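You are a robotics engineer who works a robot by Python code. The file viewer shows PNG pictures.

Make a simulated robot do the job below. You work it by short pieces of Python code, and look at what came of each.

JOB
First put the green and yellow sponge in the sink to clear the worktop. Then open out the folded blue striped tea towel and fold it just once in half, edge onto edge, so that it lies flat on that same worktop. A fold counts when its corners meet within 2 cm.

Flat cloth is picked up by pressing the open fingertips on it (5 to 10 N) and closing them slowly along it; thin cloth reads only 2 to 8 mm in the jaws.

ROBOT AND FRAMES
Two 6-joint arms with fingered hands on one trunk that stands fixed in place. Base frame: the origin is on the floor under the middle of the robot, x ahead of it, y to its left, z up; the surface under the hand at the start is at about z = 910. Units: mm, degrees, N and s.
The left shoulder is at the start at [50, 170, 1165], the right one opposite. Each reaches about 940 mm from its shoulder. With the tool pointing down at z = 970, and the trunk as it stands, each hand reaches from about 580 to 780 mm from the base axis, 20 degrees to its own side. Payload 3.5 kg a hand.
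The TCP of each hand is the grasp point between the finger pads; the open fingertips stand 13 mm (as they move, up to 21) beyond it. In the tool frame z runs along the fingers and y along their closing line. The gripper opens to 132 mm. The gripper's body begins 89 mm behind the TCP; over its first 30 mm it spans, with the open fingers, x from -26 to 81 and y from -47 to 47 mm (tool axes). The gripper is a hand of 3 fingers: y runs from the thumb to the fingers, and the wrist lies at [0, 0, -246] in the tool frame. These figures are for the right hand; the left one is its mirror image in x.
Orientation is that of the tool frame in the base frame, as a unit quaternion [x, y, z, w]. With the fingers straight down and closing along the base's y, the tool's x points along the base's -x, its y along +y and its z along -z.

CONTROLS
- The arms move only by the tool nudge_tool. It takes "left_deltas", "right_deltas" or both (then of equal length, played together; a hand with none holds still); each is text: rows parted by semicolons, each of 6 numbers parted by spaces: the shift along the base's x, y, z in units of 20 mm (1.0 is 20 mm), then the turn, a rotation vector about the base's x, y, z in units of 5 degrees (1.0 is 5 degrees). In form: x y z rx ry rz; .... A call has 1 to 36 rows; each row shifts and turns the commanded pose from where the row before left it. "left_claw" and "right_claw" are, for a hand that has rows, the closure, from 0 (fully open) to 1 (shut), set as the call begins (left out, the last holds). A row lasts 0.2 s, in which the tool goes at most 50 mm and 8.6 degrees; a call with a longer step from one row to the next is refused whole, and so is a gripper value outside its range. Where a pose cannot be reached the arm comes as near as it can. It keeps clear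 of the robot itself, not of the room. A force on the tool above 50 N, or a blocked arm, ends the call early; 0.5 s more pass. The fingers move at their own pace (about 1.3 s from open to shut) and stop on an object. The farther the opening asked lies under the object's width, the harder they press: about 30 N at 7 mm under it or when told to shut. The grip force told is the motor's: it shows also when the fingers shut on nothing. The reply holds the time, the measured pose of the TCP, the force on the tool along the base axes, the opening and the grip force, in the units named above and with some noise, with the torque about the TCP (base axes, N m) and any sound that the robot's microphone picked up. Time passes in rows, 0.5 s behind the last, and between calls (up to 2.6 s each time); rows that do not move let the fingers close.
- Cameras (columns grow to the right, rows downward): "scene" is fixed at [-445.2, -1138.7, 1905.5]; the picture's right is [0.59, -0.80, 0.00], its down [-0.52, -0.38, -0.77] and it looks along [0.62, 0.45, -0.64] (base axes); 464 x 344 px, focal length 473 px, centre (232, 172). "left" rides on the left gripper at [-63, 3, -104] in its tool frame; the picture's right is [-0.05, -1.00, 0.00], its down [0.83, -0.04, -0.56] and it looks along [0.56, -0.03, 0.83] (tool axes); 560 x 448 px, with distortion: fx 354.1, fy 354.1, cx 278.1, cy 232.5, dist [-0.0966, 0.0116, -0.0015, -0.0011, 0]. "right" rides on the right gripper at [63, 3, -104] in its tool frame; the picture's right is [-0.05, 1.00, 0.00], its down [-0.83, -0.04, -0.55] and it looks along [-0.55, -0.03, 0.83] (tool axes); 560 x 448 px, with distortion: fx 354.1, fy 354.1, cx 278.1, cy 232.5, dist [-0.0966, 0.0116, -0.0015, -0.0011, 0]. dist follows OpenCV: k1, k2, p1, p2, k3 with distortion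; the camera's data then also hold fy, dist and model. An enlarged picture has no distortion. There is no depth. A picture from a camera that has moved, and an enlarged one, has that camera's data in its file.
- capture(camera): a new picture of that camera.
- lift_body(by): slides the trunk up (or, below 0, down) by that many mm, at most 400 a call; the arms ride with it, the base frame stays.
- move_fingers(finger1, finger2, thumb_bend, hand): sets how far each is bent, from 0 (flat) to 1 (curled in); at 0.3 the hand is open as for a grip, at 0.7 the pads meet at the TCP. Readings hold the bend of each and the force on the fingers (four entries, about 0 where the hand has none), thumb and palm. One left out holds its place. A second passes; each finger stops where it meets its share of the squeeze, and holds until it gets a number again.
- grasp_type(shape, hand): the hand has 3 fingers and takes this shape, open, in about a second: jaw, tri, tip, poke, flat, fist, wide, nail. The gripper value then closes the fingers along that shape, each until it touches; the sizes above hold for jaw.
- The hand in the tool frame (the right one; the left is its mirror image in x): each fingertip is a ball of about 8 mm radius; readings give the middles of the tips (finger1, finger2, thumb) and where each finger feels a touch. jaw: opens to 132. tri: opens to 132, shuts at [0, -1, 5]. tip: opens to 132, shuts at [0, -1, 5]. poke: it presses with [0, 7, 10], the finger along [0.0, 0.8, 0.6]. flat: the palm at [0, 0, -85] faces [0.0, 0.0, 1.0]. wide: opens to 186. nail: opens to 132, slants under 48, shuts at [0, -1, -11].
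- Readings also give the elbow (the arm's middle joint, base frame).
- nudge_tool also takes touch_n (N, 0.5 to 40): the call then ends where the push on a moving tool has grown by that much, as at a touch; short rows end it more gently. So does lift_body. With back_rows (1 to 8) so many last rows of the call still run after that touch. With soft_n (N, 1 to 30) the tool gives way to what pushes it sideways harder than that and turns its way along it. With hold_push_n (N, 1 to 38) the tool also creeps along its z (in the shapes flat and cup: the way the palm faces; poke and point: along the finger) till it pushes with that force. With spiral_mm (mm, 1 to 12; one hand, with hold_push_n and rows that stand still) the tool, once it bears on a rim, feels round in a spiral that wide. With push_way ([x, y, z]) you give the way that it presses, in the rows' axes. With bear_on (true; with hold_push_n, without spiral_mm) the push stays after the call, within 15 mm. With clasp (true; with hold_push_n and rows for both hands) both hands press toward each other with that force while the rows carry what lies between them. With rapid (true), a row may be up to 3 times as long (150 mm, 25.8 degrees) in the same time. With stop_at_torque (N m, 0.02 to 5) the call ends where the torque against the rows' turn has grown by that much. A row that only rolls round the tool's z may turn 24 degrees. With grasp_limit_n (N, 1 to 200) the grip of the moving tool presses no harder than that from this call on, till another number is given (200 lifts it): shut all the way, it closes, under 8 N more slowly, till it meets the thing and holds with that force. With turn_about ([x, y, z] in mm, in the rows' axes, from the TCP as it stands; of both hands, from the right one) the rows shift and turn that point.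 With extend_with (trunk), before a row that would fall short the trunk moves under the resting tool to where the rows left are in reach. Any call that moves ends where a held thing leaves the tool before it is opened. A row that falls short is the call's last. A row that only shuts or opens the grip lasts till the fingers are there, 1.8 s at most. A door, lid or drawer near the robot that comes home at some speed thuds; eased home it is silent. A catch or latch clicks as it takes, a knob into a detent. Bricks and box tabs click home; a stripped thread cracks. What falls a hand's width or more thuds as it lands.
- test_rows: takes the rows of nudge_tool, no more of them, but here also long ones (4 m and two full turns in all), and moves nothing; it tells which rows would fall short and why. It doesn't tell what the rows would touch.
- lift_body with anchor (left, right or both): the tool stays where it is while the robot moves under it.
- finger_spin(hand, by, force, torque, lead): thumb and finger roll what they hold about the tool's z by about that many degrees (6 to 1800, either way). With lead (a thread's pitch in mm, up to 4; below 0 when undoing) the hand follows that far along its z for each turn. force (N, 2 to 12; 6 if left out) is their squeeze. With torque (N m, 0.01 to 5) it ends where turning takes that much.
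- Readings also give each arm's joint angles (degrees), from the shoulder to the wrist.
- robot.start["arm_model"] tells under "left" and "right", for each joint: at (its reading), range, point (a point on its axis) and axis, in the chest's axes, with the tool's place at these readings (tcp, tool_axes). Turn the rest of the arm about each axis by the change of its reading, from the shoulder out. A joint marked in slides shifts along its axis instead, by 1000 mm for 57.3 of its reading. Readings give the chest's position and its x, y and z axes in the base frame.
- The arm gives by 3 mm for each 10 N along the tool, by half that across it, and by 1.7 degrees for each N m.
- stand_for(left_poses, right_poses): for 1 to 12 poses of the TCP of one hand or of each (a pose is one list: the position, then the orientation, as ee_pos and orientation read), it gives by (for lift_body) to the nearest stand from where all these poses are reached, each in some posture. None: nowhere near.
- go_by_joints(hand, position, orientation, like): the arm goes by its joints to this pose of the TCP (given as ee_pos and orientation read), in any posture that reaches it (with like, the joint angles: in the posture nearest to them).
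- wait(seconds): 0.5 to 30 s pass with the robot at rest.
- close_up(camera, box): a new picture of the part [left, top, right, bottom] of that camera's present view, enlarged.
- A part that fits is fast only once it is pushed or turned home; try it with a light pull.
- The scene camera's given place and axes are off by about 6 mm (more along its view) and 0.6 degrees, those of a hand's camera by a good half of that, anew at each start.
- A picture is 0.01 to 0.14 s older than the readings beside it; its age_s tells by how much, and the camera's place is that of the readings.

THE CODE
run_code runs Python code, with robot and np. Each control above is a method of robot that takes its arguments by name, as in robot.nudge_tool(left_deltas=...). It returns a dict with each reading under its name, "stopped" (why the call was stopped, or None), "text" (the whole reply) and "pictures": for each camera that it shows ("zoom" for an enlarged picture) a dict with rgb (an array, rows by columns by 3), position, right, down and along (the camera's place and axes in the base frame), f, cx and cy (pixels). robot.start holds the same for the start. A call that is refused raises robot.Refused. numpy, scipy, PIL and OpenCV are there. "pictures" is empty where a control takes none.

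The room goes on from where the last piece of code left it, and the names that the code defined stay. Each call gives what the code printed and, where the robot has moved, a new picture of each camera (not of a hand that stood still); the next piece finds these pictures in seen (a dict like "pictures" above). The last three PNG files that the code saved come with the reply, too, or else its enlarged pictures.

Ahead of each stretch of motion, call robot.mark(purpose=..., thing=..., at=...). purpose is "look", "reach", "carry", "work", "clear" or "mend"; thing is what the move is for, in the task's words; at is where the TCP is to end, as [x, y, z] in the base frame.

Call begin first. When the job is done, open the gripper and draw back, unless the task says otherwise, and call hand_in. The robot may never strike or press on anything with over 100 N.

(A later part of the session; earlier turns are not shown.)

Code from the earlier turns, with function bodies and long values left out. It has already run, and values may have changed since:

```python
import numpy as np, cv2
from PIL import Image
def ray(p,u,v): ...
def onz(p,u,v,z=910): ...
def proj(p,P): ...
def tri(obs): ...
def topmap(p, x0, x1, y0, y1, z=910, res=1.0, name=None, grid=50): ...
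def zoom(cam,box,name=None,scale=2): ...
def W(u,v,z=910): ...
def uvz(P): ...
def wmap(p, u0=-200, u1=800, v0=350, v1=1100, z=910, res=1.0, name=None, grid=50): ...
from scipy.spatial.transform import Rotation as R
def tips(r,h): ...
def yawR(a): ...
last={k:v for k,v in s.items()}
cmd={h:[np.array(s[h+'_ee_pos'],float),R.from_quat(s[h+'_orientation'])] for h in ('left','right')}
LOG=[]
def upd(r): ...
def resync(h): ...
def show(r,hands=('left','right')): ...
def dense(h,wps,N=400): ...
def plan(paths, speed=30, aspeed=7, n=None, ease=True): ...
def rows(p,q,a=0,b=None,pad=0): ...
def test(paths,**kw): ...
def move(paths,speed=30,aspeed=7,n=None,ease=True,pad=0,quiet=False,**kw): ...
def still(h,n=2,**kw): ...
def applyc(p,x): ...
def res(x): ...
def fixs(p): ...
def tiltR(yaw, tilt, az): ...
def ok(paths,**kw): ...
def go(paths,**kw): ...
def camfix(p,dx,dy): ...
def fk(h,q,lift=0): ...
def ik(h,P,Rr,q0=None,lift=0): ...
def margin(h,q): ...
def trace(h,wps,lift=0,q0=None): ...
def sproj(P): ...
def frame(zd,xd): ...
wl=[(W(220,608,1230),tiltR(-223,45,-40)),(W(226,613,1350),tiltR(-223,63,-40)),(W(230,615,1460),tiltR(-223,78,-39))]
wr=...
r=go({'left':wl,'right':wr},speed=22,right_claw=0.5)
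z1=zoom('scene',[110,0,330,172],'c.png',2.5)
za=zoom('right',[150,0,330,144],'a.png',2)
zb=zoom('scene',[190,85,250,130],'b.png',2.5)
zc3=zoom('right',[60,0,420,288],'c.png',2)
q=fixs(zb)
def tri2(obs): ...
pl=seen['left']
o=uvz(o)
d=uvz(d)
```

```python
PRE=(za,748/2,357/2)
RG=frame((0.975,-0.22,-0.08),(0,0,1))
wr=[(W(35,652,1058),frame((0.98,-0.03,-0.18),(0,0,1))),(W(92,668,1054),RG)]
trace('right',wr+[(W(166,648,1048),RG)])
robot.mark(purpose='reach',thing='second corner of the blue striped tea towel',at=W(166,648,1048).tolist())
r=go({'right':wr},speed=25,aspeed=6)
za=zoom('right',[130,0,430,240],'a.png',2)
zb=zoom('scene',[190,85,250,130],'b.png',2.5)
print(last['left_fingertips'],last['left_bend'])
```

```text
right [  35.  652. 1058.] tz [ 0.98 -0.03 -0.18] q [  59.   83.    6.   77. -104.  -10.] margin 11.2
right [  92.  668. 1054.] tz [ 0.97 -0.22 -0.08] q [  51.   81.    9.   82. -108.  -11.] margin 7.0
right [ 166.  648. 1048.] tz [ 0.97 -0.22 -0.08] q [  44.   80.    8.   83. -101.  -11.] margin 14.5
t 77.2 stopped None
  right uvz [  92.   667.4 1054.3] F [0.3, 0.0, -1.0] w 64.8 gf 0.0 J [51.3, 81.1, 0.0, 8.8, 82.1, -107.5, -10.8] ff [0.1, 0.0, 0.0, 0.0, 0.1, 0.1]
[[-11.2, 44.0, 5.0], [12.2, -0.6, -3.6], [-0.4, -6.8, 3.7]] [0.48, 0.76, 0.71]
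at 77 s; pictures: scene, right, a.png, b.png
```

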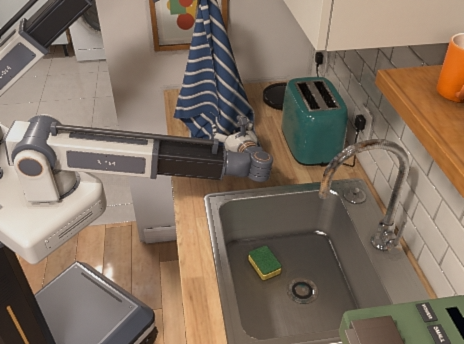

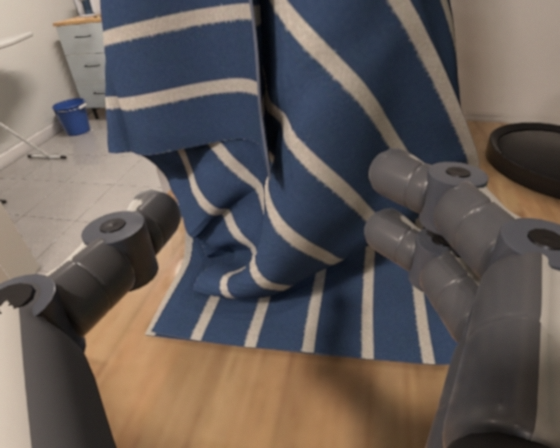

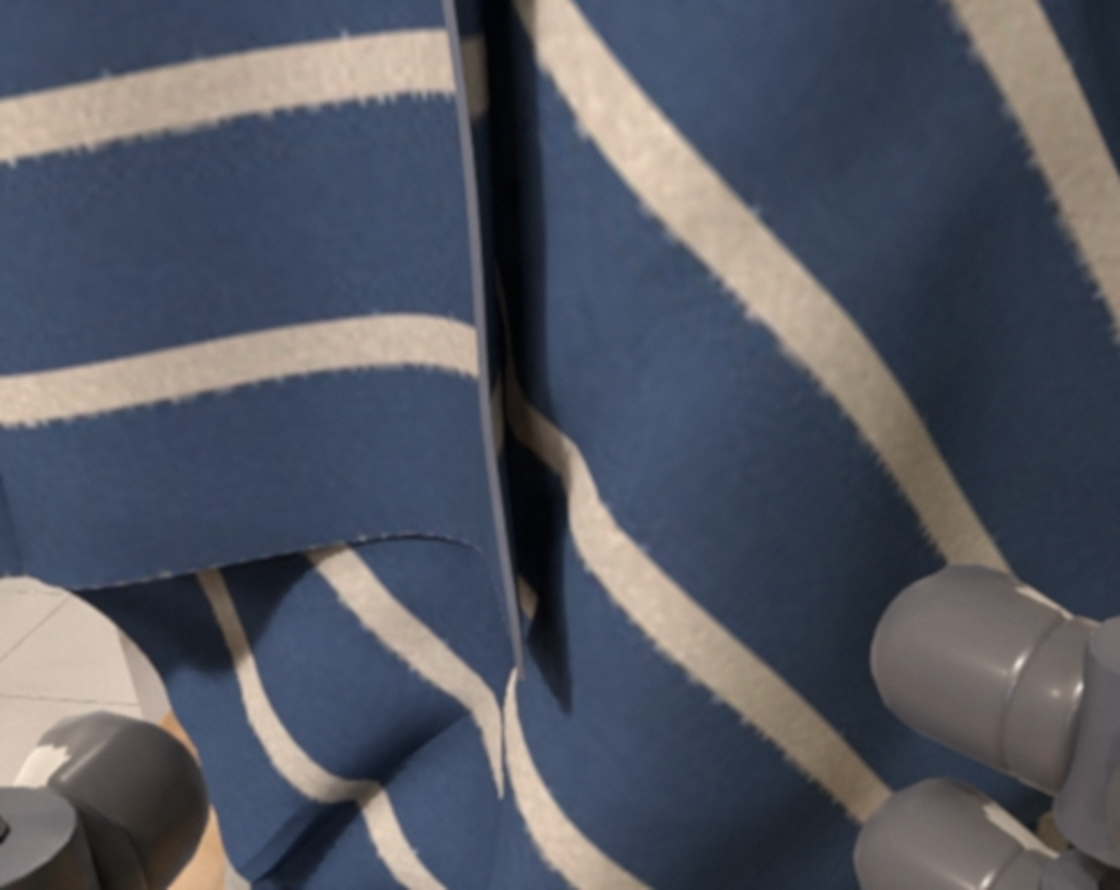

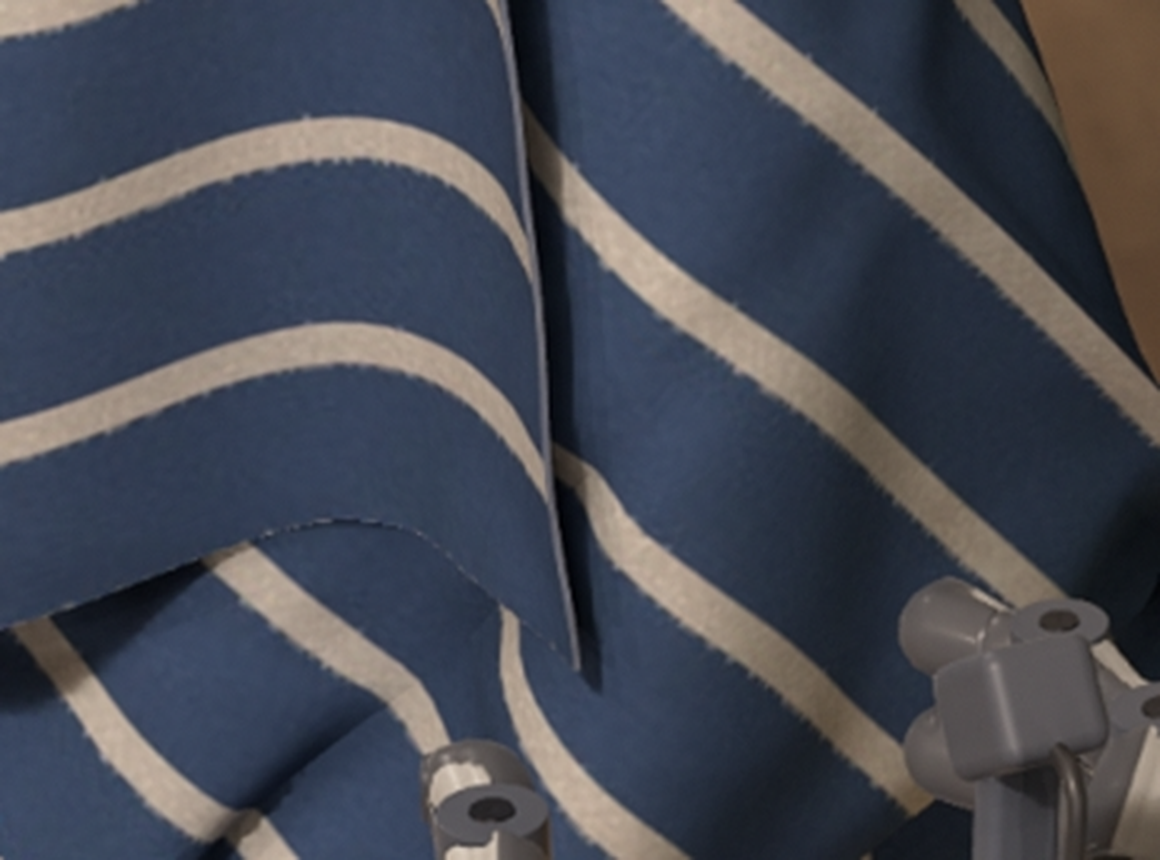

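```python
q=fixs(zb)
T=tips(last,'right');print(proj(q,T)*2.5, proj(za,T)*2)
for nm,a,b in [('corner',(521,678),(579,671)),('edge stripe low',(479,378),(549,502)),('stripe2 low',(457,94),(533,283)),('hem',(400,535),(325,521))]:
    print(nm,tri2([(za,a[0]/2,a[1]/2),(q,b[0]/2.5,b[1]/2.5)]))
print('two right views',tri2([(za,521/2,678/2),PRE]))
im=np.ascontiguousarray(cv2.resize(q['rgb'],None,fx=2.5,fy=2.5))
def drawtips(im,p,T,k):
    for t in T:
        d=np.random.randn(2000,3);d/=np.linalg.norm(d,axis=1)[:,None]
        cv2.polylines(im,[cv2.convexHull((proj(p,t+8*d)*k).astype(np.int32))],True,(255,0,0),1)
drawtips(im,q,T,2.5);Image.fromarray(im).save('a.png')
im=np.ascontiguousarray(cv2.resize(za['rgb'],None,fx=2,fy=2));drawtips(im,za,T,2);Image.fromarray(im).save('b.png')
```

```text
[[944.42756246 633.078484  ]
 [955.10186893 756.6334185 ]
 [476.5579625  801.14586846]] [[959.32623119 674.83576481]
 [943.11635315 879.69729566]
 [131.24702269 821.691143  ]]
corner (array([ 148.4,  650.3, 1036.7]), [array([-0.6,  2.5]), array([ 0.2, -1.6])])
edge stripe low (array([ 142. ,  647.2, 1078.1]), [array([-10.2,  14.4]), array([ 5.2, -8.4])])
stripe2 low (array([ 156.5,  645.5, 1107.9]), [array([-2.4,  2.6]), array([ 1.4, -1.3])])
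hem (array([ 205.3,  613.6, 1032.7]), [array([-0. ,  0.2]), array([ 0.1, -0.1])])
two right views (array([ 143.3,  652.2, 1038.2]), [array([1.5, 7.4]), array([-2.7, -8.9])])
at 77 s; pictures: a.png, b.png
```

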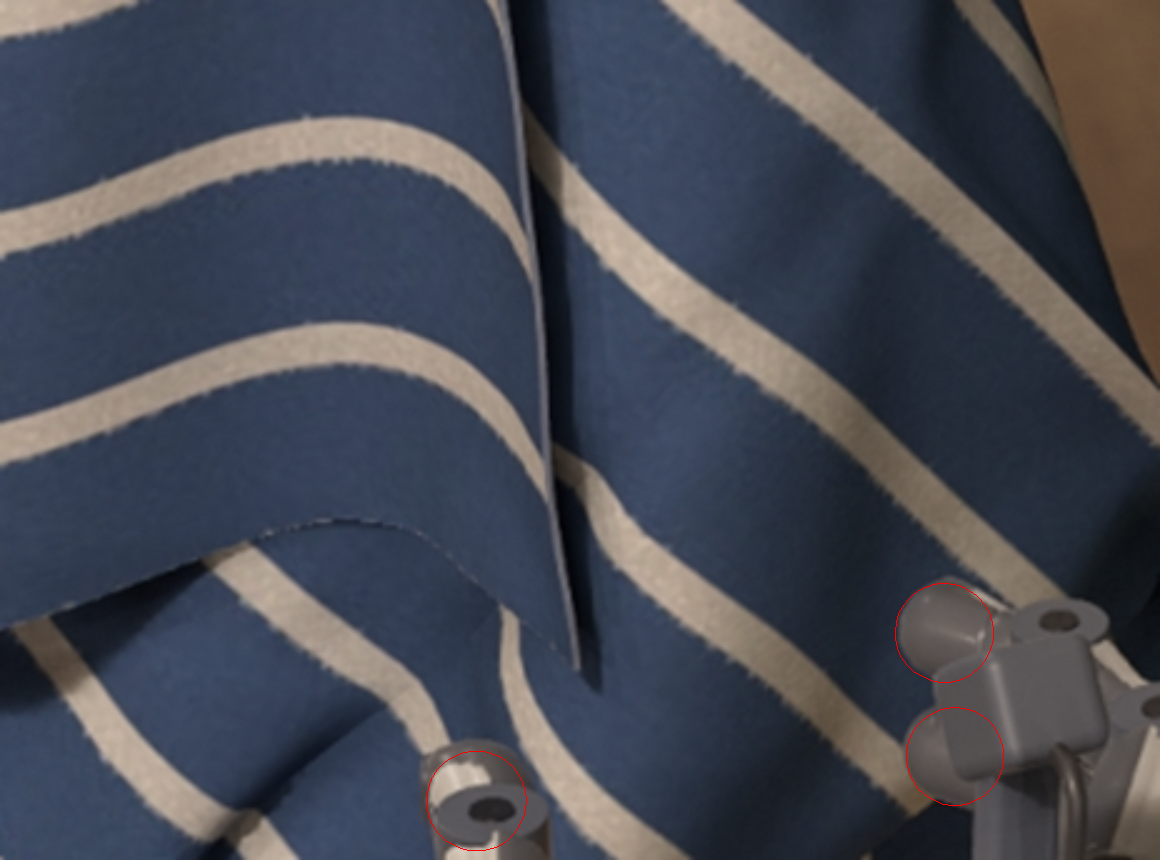

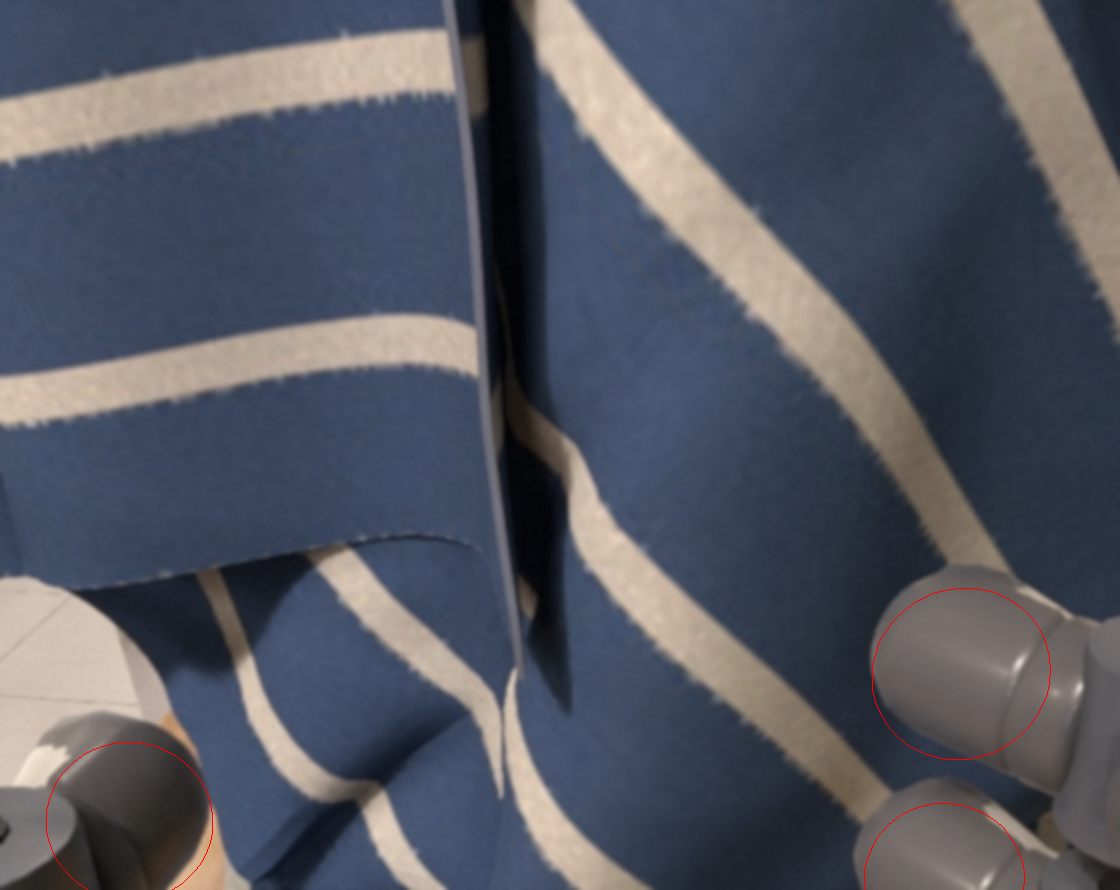

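```python
r=go({'right':[(W(165,646,1054),RG)]},speed=16)
za=zoom('right',[130,40,430,280],'a.png',2)
zb=zoom('scene',[190,90,250,135],'b.png',2.5)
```

```text
t 79.0 stopped None
  right uvz [ 165.5  645.7 1054.4] F [-0.2, 0.1, 0.1] w 64.8 gf 0.0 J [43.9, 80.6, 0.0, 7.4, 83.4, -100.1, -10.4] ff [0.0, 0.0, 0.0, 0.0, 0.0, 0.0]
at 79 s; pictures: scene, right, a.png, b.png
```

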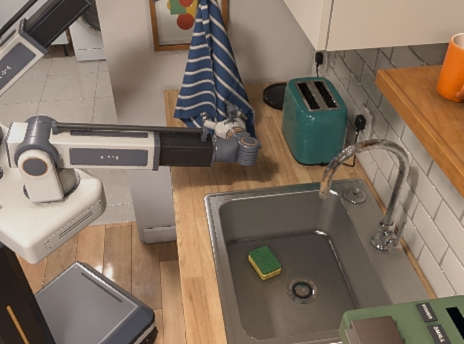

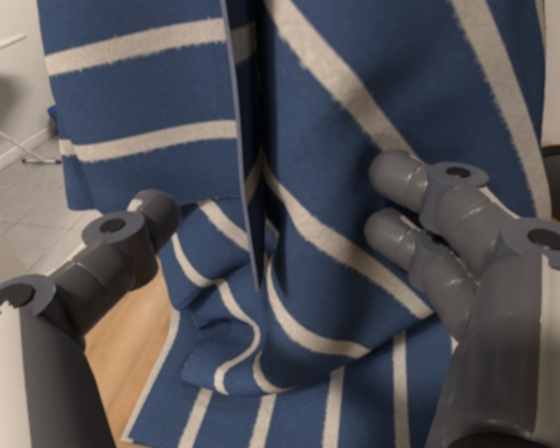

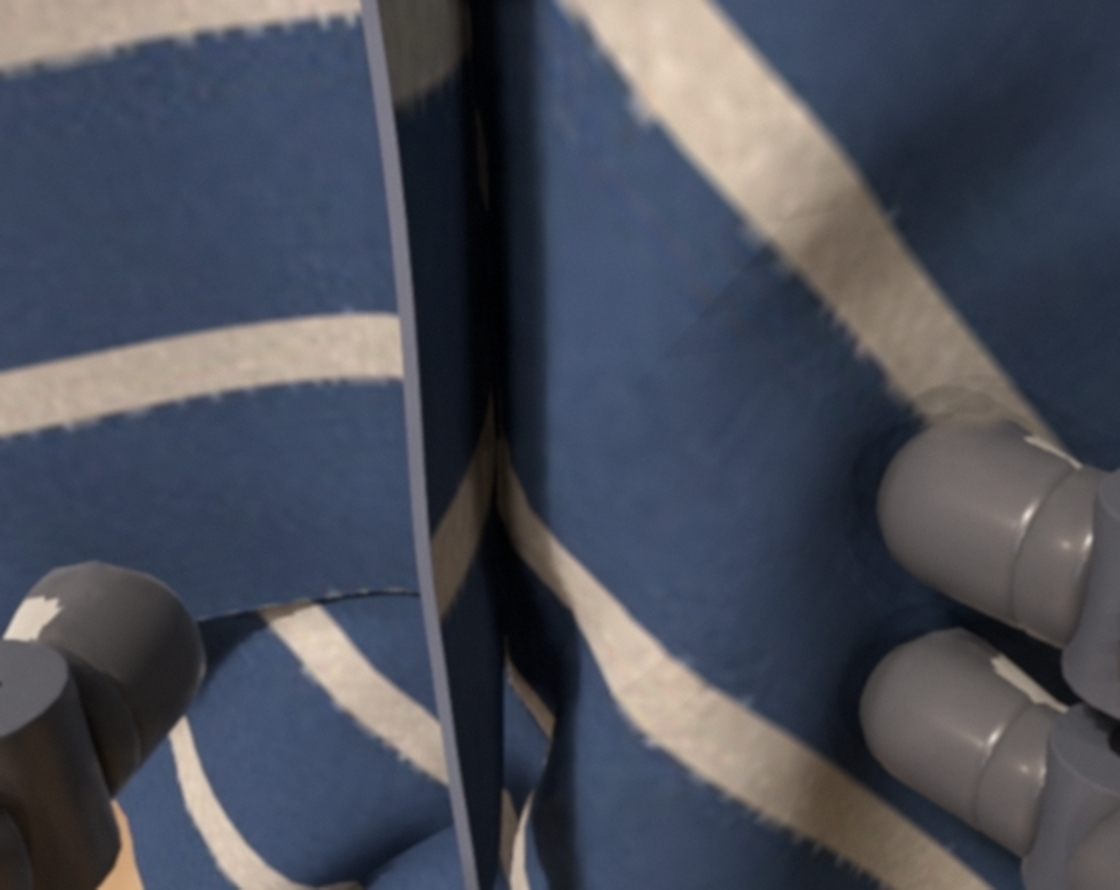

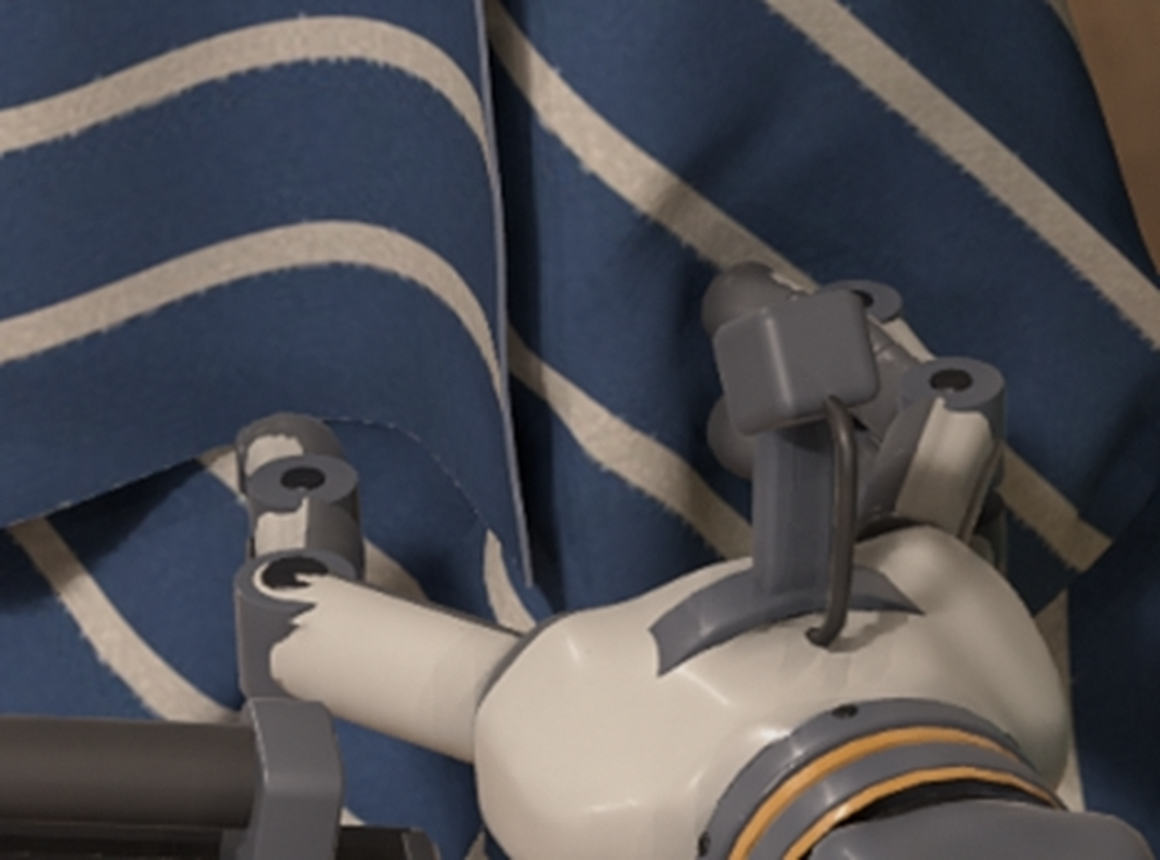

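```python
q=fixs(zb); zr=camfix(za,0,-4.5)
def totool(h,P): return R.from_quat(last[h+'_orientation']).inv().apply(P-np.array(last[h+'_ee_pos']))
for nm,p1,a,b in [('corner',camfix(seen['right'],0,-4.5),(257*2,290*2),(531,586)),('bulge low kink',zr,(650,742),(622,468)),('bulge upper fleck',zr,(636,108),(555,128)),('bulge up2',zr,(890,213),(668,178)),('edge stripe',zr,(440,620),(503,402))]:
    obs=[(p1,a[0]/2,a[1]/2),(q,b[0]/2.5,b[1]/2.5)]
    print(nm,tri2(obs),totool('right',tri(obs)).round(0))
```

```text
corner (array([ 146.4,  642.3, 1035.2]), [array([-1.1, -1.8]), array([1.2, 1.3])]) [-21.  -7. -16.]
bulge low kink (array([ 152.9,  658.4, 1053.5]), [array([-0. , -0.1]), array([0.1, 0.1])]) [ -2.  10. -15.]
bulge upper fleck (array([ 191.1,  652.4, 1096.3]), [array([ 4. , -3.4]), array([-1.5,  1.5])]) [44. 12. 20.]
bulge up2 (array([ 190.4,  673.5, 1086.4]), [array([-8.8,  3. ]), array([ 3.6, -1.4])]) [34. 32. 16.]
edge stripe (array([ 156.6,  639.4, 1064.2]), [array([-0.5, -9.7]), array([0.9, 4.1])]) [ 9. -8. -8.]
at 79 s; pictures: none, as the robot has not moved
```

```python
from scipy.interpolate import interp1d
def curvetri(p1,pts1,k1,p2,pts2,k2,h='right',rng=(60,300)):
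    pts2=np.array(pts2,float)/k2
    t=np.r_[0,np.cumsum(np.linalg.norm(np.diff(pts2,axis=0),axis=1))]
    C=interp1d(t,pts2,axis=0)(np.linspace(0,t[-1],400))
    for a in pts1:
        o,d=ray(p1,a[0]/k1,a[1]/k1); L=np.arange(*rng,0.5); P=o+L[:,None]*d
        D=np.linalg.norm(proj(p2,P)[:,None]-C[None],axis=2).min(1); i=D.argmin()
        print(a,uvz(P[i]).round(0),totool(h,P[i]).round(0),'err',D[i].round(1))
print('lower stripe, upper border')
curvetri(zr,[(545,522),(600,585),(660,650),(760,715),(860,790),(960,870)],2,q,[(510,330),(550,362),(590,392),(630,422),(690,465),(750,515)],2.5)
print('upper stripe, lower border')
curvetri(zr,[(560,5),(636,108),(750,232),(860,350),(915,410)],2,q,[(492,55),(520,95),(555,128),(600,168),(660,215),(720,262)],2.5)
```

```text
lower stripe, upper border
(545, 522) [ 162.  648. 1069.] [15.  2. -5.] err 0.1
(600, 585) [ 158.  654. 1066.] [ 11.   6. -10.] err 0.1
(660, 650) [ 154.  659. 1063.] [  7.  11. -15.] err 0.1
(760, 715) [ 161.  667. 1051.] [-4. 20. -9.] err 0.1
(860, 790) [ 168.  678. 1037.] [-18.  32.  -3.] err 0.1
(960, 870) [ 153.  686. 1042.] [-14.  37. -20.] err 14.3
upper stripe, lower border
(560, 5) [ 188.  646. 1105.] [52.  5. 18.] err 3.8
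(636, 108) [ 211.  649. 1091.] [40. 12. 40.] err 3.2
(750, 232) [ 215.  661. 1077.] [26. 25. 43.] err 0.0
(860, 350) [ 210.  674. 1066.] [14. 37. 36.] err 0.1
(915, 410) [ 210.  681. 1058.] [ 7. 44. 36.] err 0.0
at 79 s; pictures: none, as the robot has not moved
```

```python
def repose(p,h,r_from,r_to):
    Ra=R.from_quat(r_from[h+'_orientation']);Rb=R.from_quat(r_to[h+'_orientation']); D=Rb*Ra.inv()
    q=dict(p); q['position']=np.array(r_to[h+'_ee_pos'])+D.apply(np.array(p['position'])-np.array(r_from[h+'_ee_pos']))
    for k in('right','down','along'): q[k]=D.apply(np.array(p[k],float))
    return q
pv=repose(zr,'right',LOG[-1],LOG[-2]); pv['cy']+=40*zr['f']/354.1
print(zr['f'],zr['cx'],zr['cy'])
for nm,a,b in [('fleck low',(636,108),(583,132)),('fleck up',(890,213),(757,210)),('kink',(615,700),(578,540)),('kink upper',(855,160),(835,300)),('fleck lower stripe',(685,658),(643,545)),('edge stripe',(440,620),(479,378))]:
    obs=[(zr,a[0]/2,a[1]/2),(pv,b[0]/2,b[1]/2)]
    print(nm,tri2(obs),totool('right',tri(obs)).round(0))
z5=zoom('right',[230,100,450,276],'a.png',2)
```

```text
630.1 275.5 350.6925162383507
fleck low (array([ 227.3,  646.5, 1087.2]), [array([ 2.4, -1.3]), array([-1.6,  1.1])]) [38. 14. 57.]
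fleck up (array([ 225.1,  676.2, 1076. ]), [array([ 0.2, -0.1]), array([-0.1,  0.2])]) [26. 42. 50.]
kink (array([ 176.9,  652.6, 1038.8]), [array([ 7.3, -0.9]), array([-5. ,  0.8])]) [-15.   9.  11.]
kink upper (array([1517.4,  675.7,  714.8]), [array([-1.1,  3.5]), array([ 1.1, -3.2])]) [-227.  313. 1340.]
fleck lower stripe (array([ 204.3,  657.8, 1025.1]), [array([ 9. , -1.5]), array([-6.5,  1.3])]) [-26.  20.  38.]
edge stripe (array([ 133.3,  650.4, 1078.9]), [array([19.9,  2. ]), array([-11.3,  -1.4])]) [ 22.  -2. -34.]
at 79 s; pictures: a.png
```

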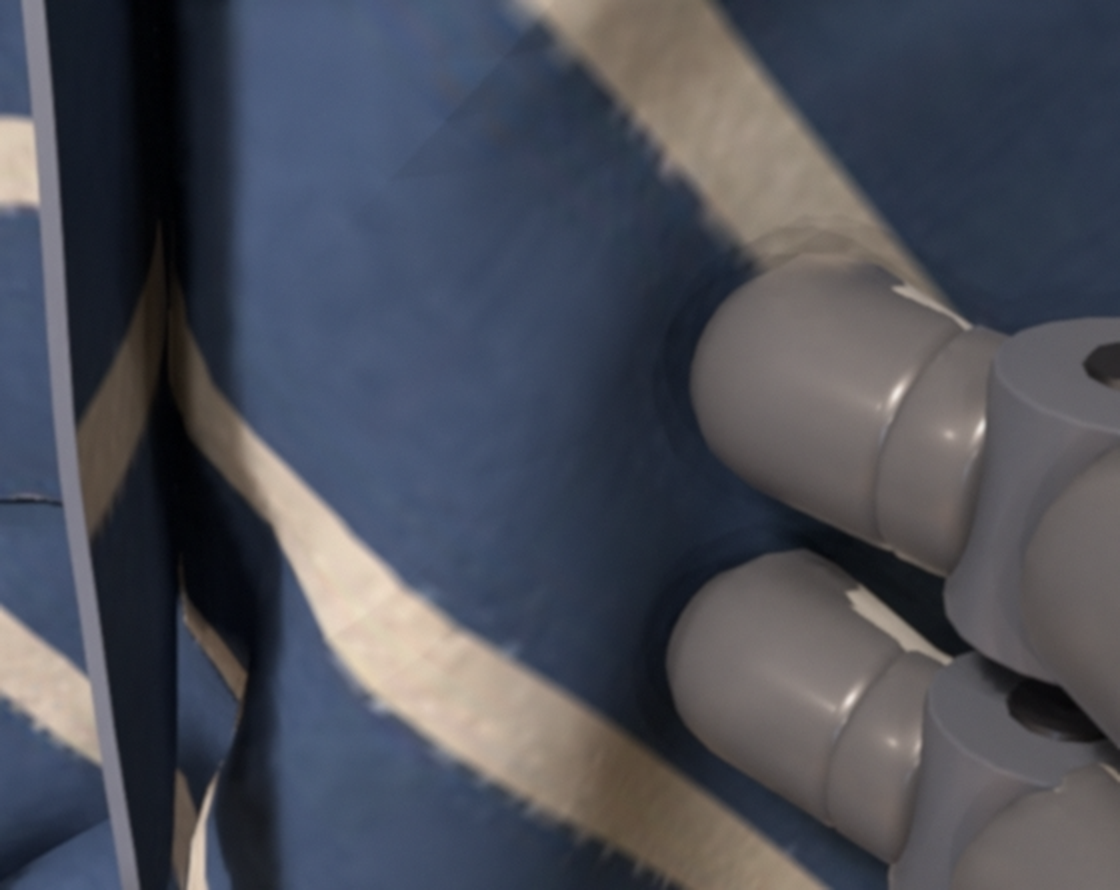

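```python
r=move({'right':[(cmd['right'][0]+RG.apply([0,-5,-4]),None)]},n=2,ease=False,pad=2,right_claw=0.84)
z5=zoom('right',[170,100,420,300],'a.png',2)
zb=zoom('scene',[190,90,250,135],'b.png',2.5)
```

```text
t 80.3 stopped None
  right uvz [ 159.7  641.1 1054.9] F [-0.9, -0.1, 0.1] w 22.5 gf 20.1 J [44.5, 80.7, 0.0, 7.1, 83.3, -100.6, -10.4] ff [0.0, 0.0, 0.0, 0.0, 0.1, 0.1]
at 82 s; pictures: scene, right, a.png, b.png
```

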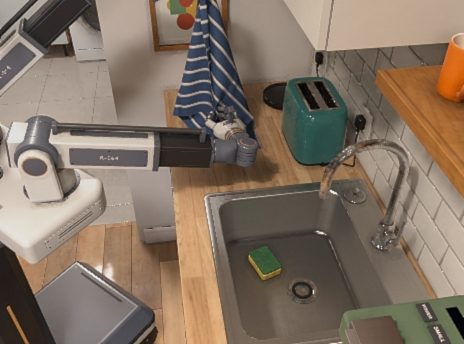

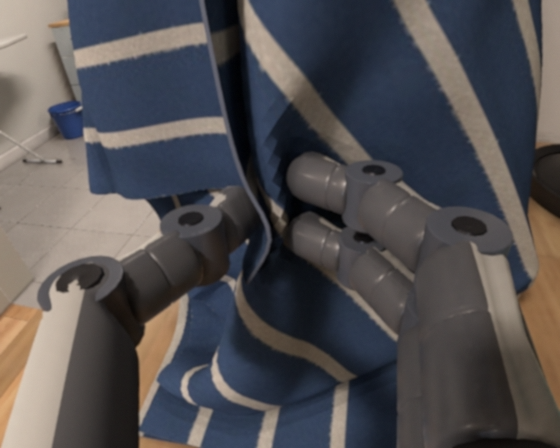

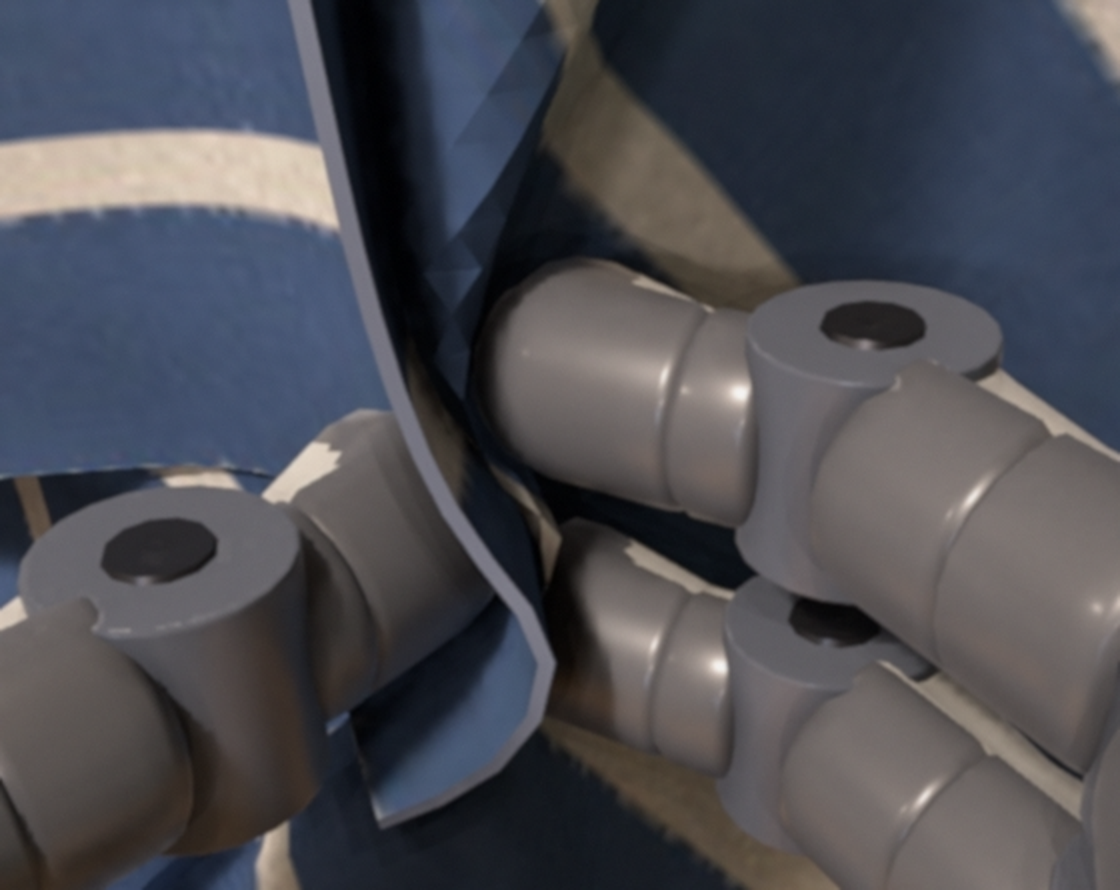

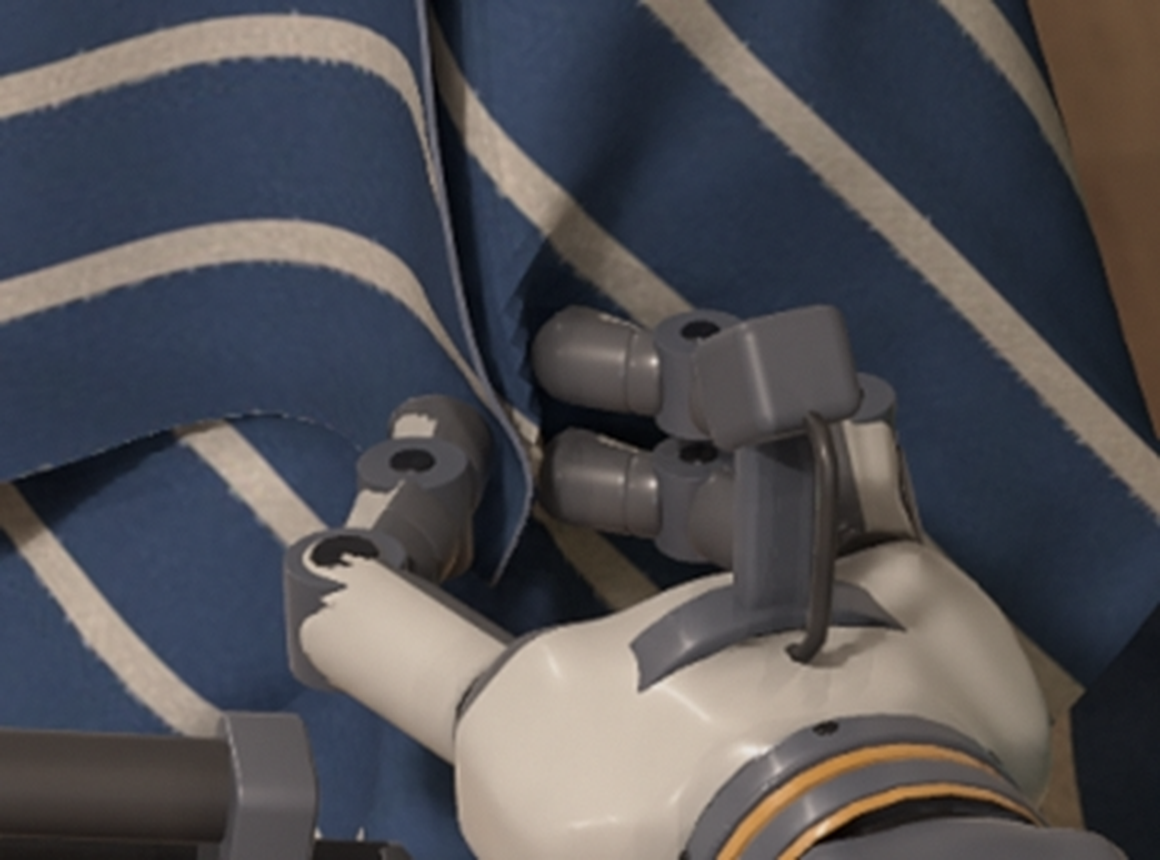

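```python
print(LOG[-1]['right_fingertips'],LOG[-1]['right_bend'])
r=robot.wait(seconds=0.5); upd(r); show(r); print(r['right_fingertips'],r['right_bend'],r['left_fingertips'])
z5=zoom('right',[220,140,345,290],'a.png',2)
z1=zoom('scene',[140,30,300,160],'c.png',2.5)
```

```text
[[12.1, 19.2, 5.2], [-12.5, 18.4, 4.7], [-0.1, -18.9, 3.3]] [0.63, 0.63, 0.63]
t 82.2 stopped None
  left uvz [ 230.   616.2 1460.6] F [0.1, -0.1, -1.2] w 37.0 gf 0.1 J [-38.7, 126.8, 0.0, 9.0, 1.0, -48.6, -94.6] ff [0.1, 0.0, 0.1, 0.0, 0.1, 0.1]
  right uvz [ 159.7  641.1 1054.9] F [-0.4, 0.0, -0.1] w 10.2 gf 0.4 J [44.5, 80.7, 0.0, 7.1, 83.3, -100.6, -10.4] ff [0.0, 0.0, 0.1, 0.1, 0.0, 0.1]
[[11.9, 13.4, 4.5], [-11.7, 13.1, 3.8], [-0.4, -12.9, 4.4]] [0.67, 0.67, 0.67] [[-11.2, 44.0, 5.0], [12.2, -0.6, -3.6], [-0.4, -6.8, 3.7]]
at 82 s; pictures: scene, a.png, c.png
```

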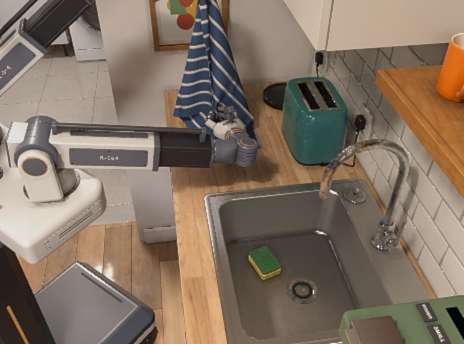

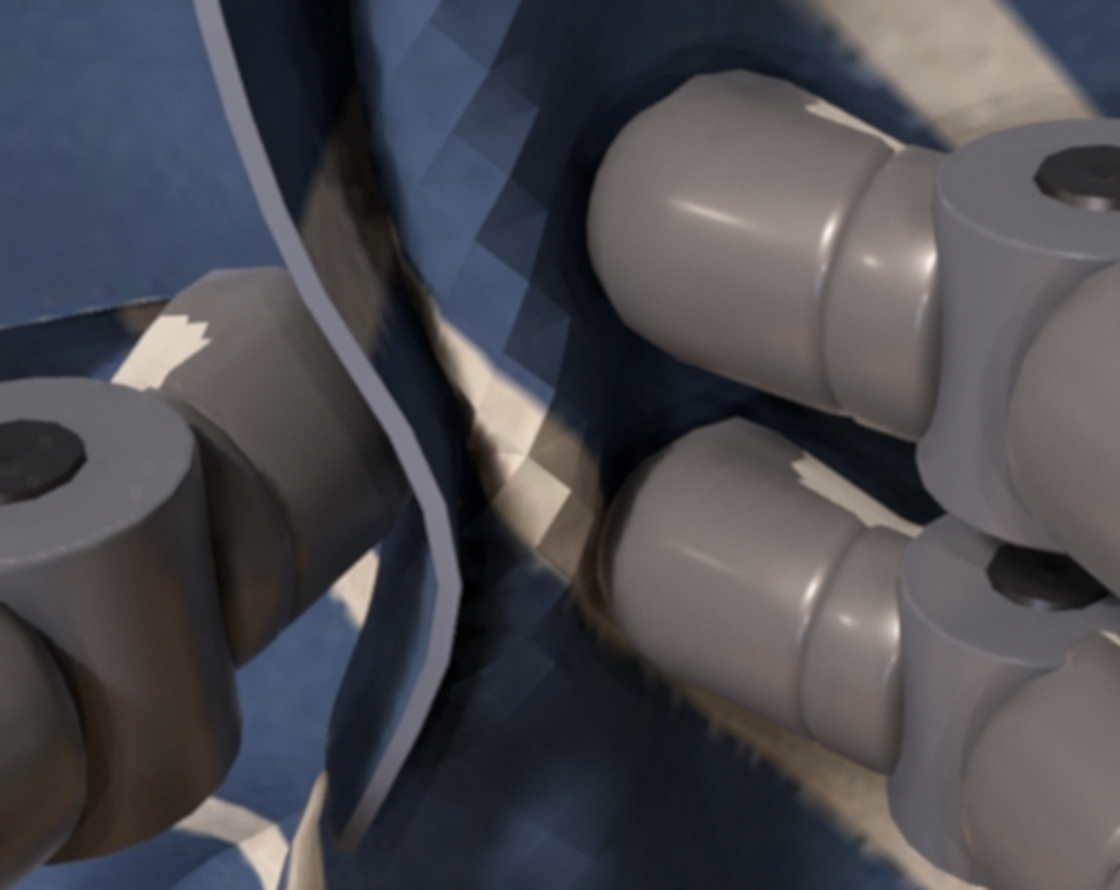

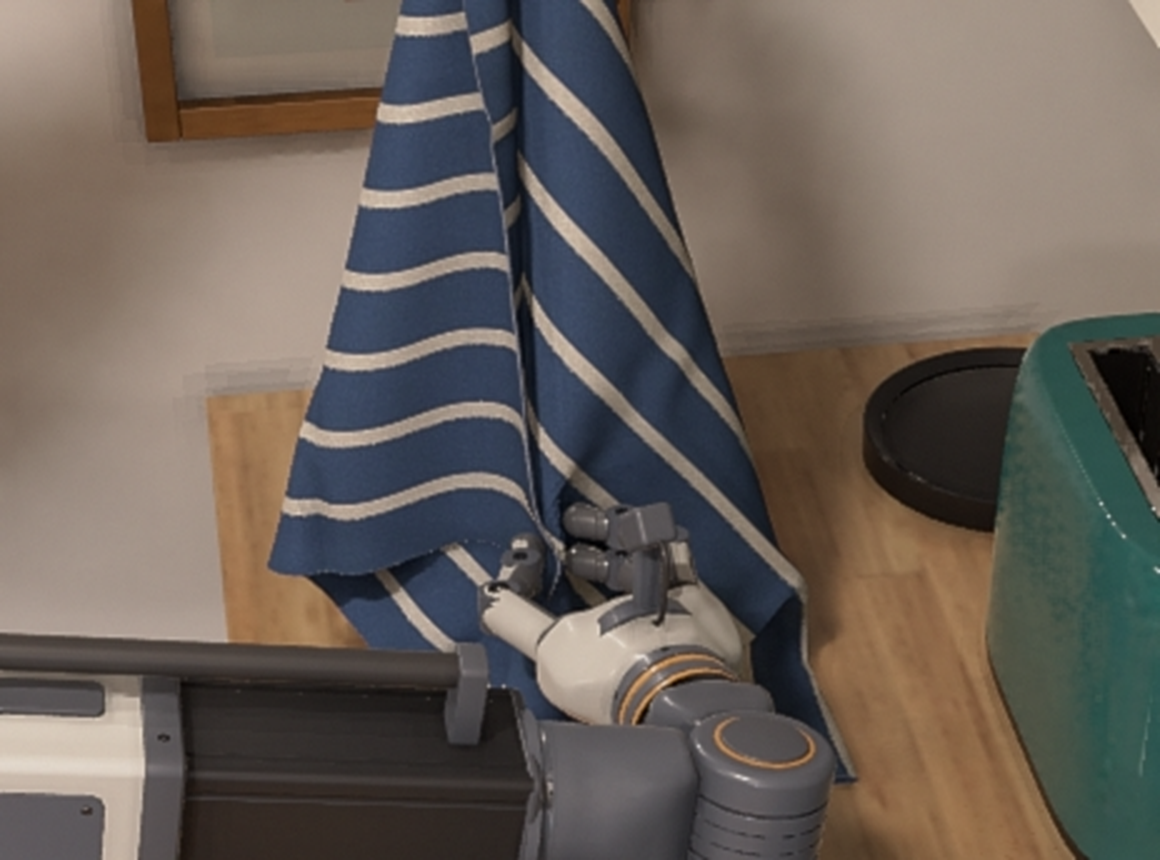

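```python
robot.mark(purpose='mend',thing='second corner of the blue striped tea towel',at=(cmd['right'][0]+RG.apply([0,0,-9])).tolist())
r=move({'right':[(cmd['right'][0]+RG.apply([0,0,-9]),None)]},n=3,ease=False,pad=3,right_claw=0.76)
print(r['right_fingertips'])
z5=zoom('right',[170,100,420,300],'a.png',2)
zb=zoom('scene',[190,90,250,135],'b.png',2.5)
```

```text
t 83.8 stopped None
  right uvz [ 151.   644.5 1053.7] F [0.0, -0.1, -1.3] w 30.9 gf 0.0 J [45.4, 80.8, 0.0, 7.2, 83.1, -101.6, -10.4] ff [0.1, 0.0, 0.0, 0.1, 0.0, 0.0]
[[12.3, 24.1, 4.8], [-12.4, 23.7, 4.8], [-0.3, -24.7, 3.8]]
at 84 s; pictures: scene, right, a.png, b.png
```

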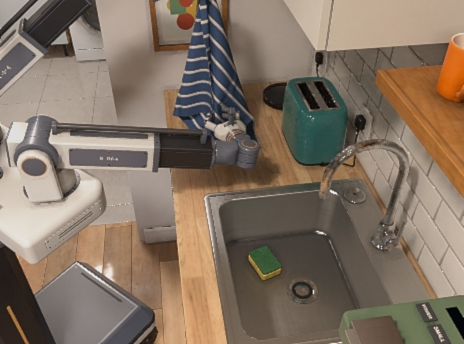

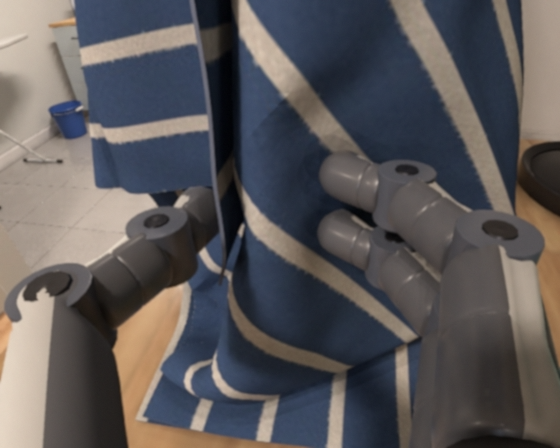

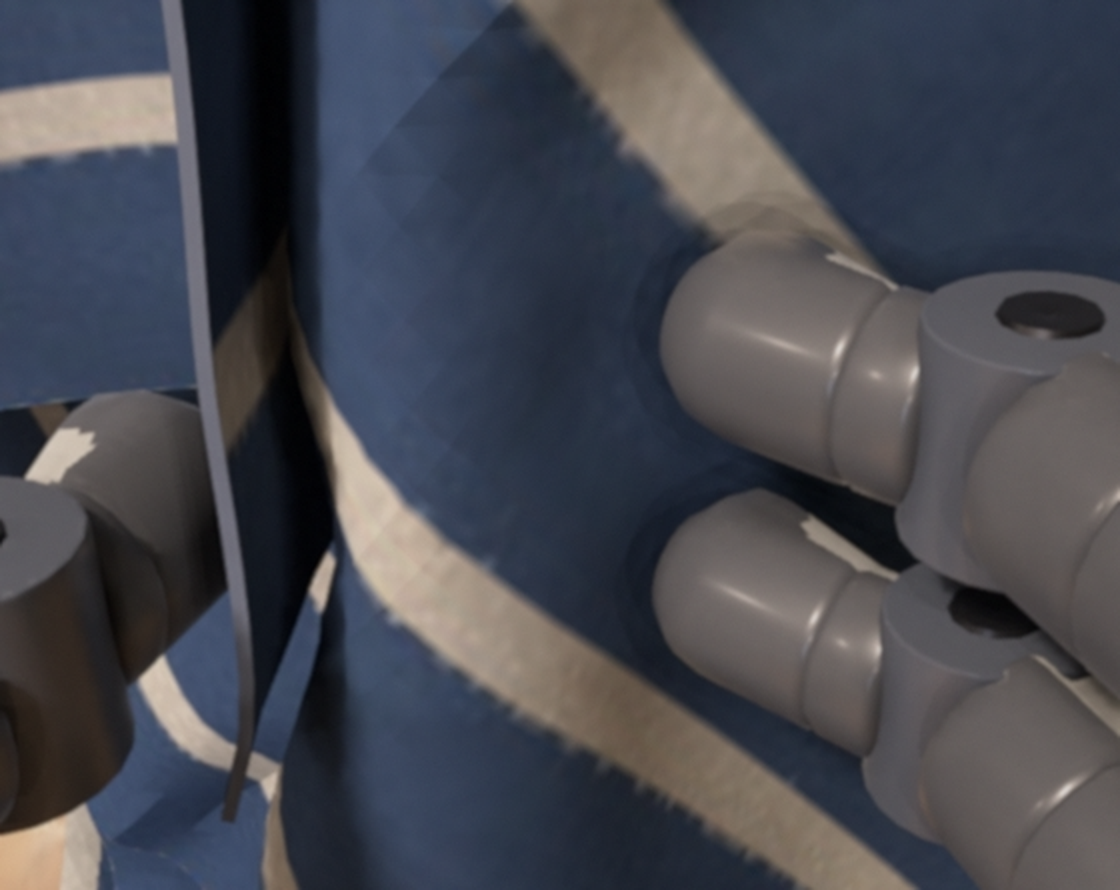

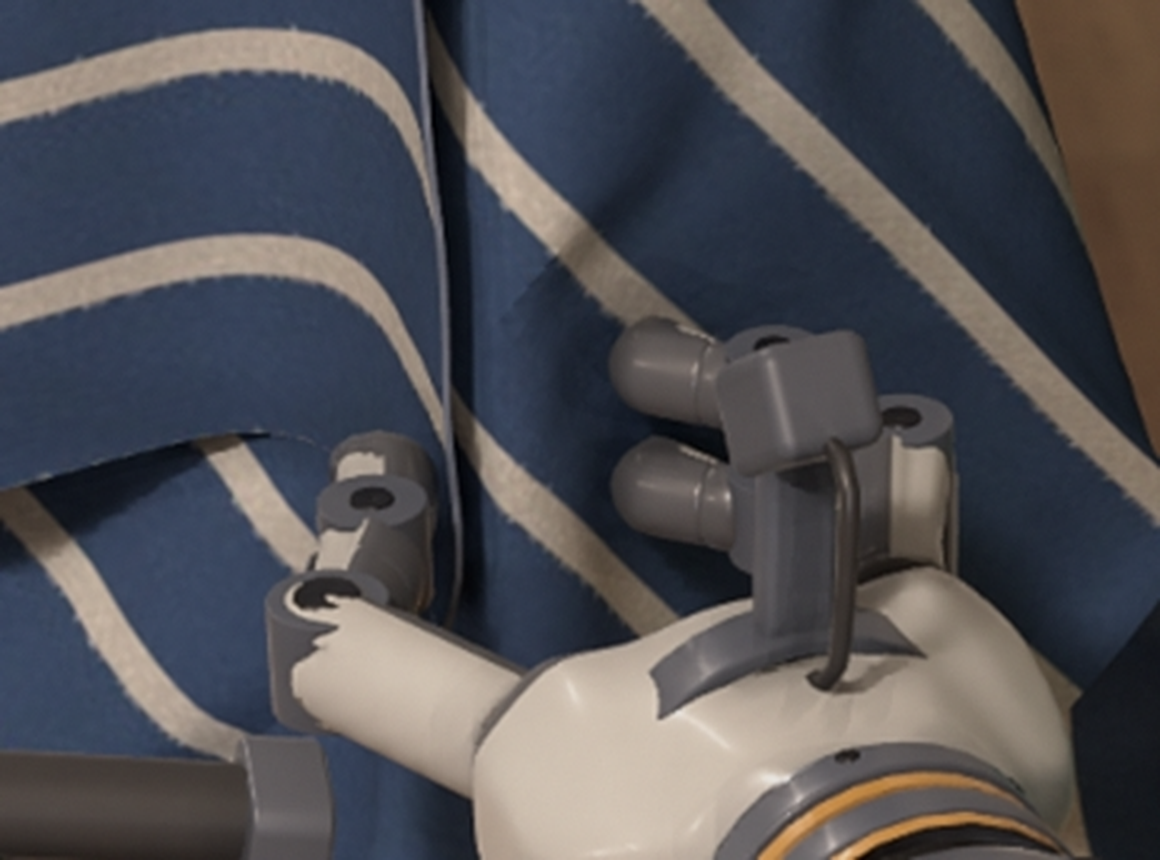

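```python
q=camfix(fixs(zb),0,0); q['cy']-=2; zr=camfix(z5,0,-4.5)
for nm,a,b in [('edge stripe low',(226,452),(447,455)),('edge stripe up',(212,350),(444,418)),('bulge fleck',(628,150),(540,255)),('lower stripe fleck',(385,612),(512,520))]:
    obs=[(zr,a[0]/2,a[1]/2),(q,b[0]/2.5,b[1]/2.5)]
    print(nm,tri2(obs),totool('right',tri(obs)).round(0))
# depth from rim thickness / stripe width
for zt_ in (-20,-15,-10,-5,0,5,10,15,20):
    out=[]
    for a in [(228,822),(226,452),(385,612),(490,560),(570,742)]:
        o,d=ray(zr,a[0]/2,a[1]/2); o=totool('right',o); d=R.from_quat(last['right_orientation']).inv().apply(d)
        P=o+d*(zt_-o[2])/d[2]; Pw=np.array(last['right_ee_pos'])+R.from_quat(last['right_orientation']).apply(P)
        out.append((P[:2].round(0).tolist(),(proj(q,Pw)[0]*2.5).round(0).tolist()))
    print(zt_,out)
z6=zoom('scene',[205,108,230,128],'a.png',2.5)
```

```text
edge stripe low (array([ 142.4,  627.8, 1065.3]), [array([0. , 1.1]), array([ 0. , -0.3])]) [ 11. -18.  -6.]
edge stripe up (array([ 143.2,  627.6, 1072.7]), [array([-0.5,  5. ]), array([ 0. , -1.6])]) [ 19. -18.  -6.]
bulge fleck (array([ 197.4,  650.3, 1066.5]), [array([ 2.9, -3.7]), array([-1. ,  1.9])]) [16. 15. 43.]
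lower stripe fleck (array([ 142.8,  638.4, 1051.1]), [array([0.3, 1. ]), array([-0.1, -0.3])]) [-3. -8. -7.]
-20 [([-12.0, -19.0], [475.0, 616.0]), ([19.0, -15.0], [491.0, 446.0]), ([6.0, -6.0], [545.0, 503.0]), ([10.0, 1.0], [585.0, 475.0]), ([-5.0, 6.0], [617.0, 551.0])]
-15 [([-16.0, -21.0], [459.0, 627.0]), ([16.0, -16.0], [475.0, 449.0]), ([3.0, -7.0], [532.0, 509.0]), ([7.0, 1.0], [575.0, 479.0]), ([-10.0, 6.0], [608.0, 560.0])]
-10 [([-21.0, -22.0], [443.0, 639.0]), ([14.0, -17.0], [460.0, 451.0]), ([-1.0, -7.0], [520.0, 515.0]), ([4.0, 1.0], [564.0, 483.0]), ([-14.0, 6.0], [600.0, 568.0])]
-5 [([-26.0, -23.0], [427.0, 651.0]), ([11.0, -18.0], [444.0, 454.0]), ([-4.0, -8.0], [508.0, 520.0]), ([0.0, 1.0], [554.0, 487.0]), ([-18.0, 6.0], [592.0, 576.0])]
0 [([-30.0, -25.0], [411.0, 662.0]), ([8.0, -19.0], [429.0, 456.0]), ([-8.0, -8.0], [496.0, 526.0]), ([-3.0, 0.0], [544.0, 490.0]), ([-22.0, 6.0], [583.0, 584.0])]
5 [([-35.0, -26.0], [395.0, 674.0]), ([5.0, -21.0], [414.0, 459.0]), ([-11.0, -9.0], [484.0, 531.0]), ([-6.0, 0.0], [535.0, 494.0]), ([-26.0, 7.0], [575.0, 592.0])]
10 [([-39.0, -27.0], [380.0, 685.0]), ([3.0, -22.0], [399.0, 461.0]), ([-15.0, -10.0], [472.0, 536.0]), ([-9.0, 0.0], [525.0, 498.0]), ([-31.0, 7.0], [567.0, 600.0])]
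15 [([-44.0, -29.0], [364.0, 696.0]), ([-0.0, -23.0], [384.0, 463.0]), ([-18.0, -10.0], [460.0, 542.0]), ([-13.0, -0.0], [515.0, 502.0]), ([-35.0, 7.0], [559.0, 608.0])]
20 [([-48.0, -30.0], [349.0, 708.0]), ([-3.0, -24.0], [369.0, 466.0]), ([-22.0, -11.0], [448.0, 547.0]), ([-16.0, -0.0], [505.0, 506.0]), ([-39.0, 7.0], [552.0, 616.0])]
at 84 s; pictures: a.png
```

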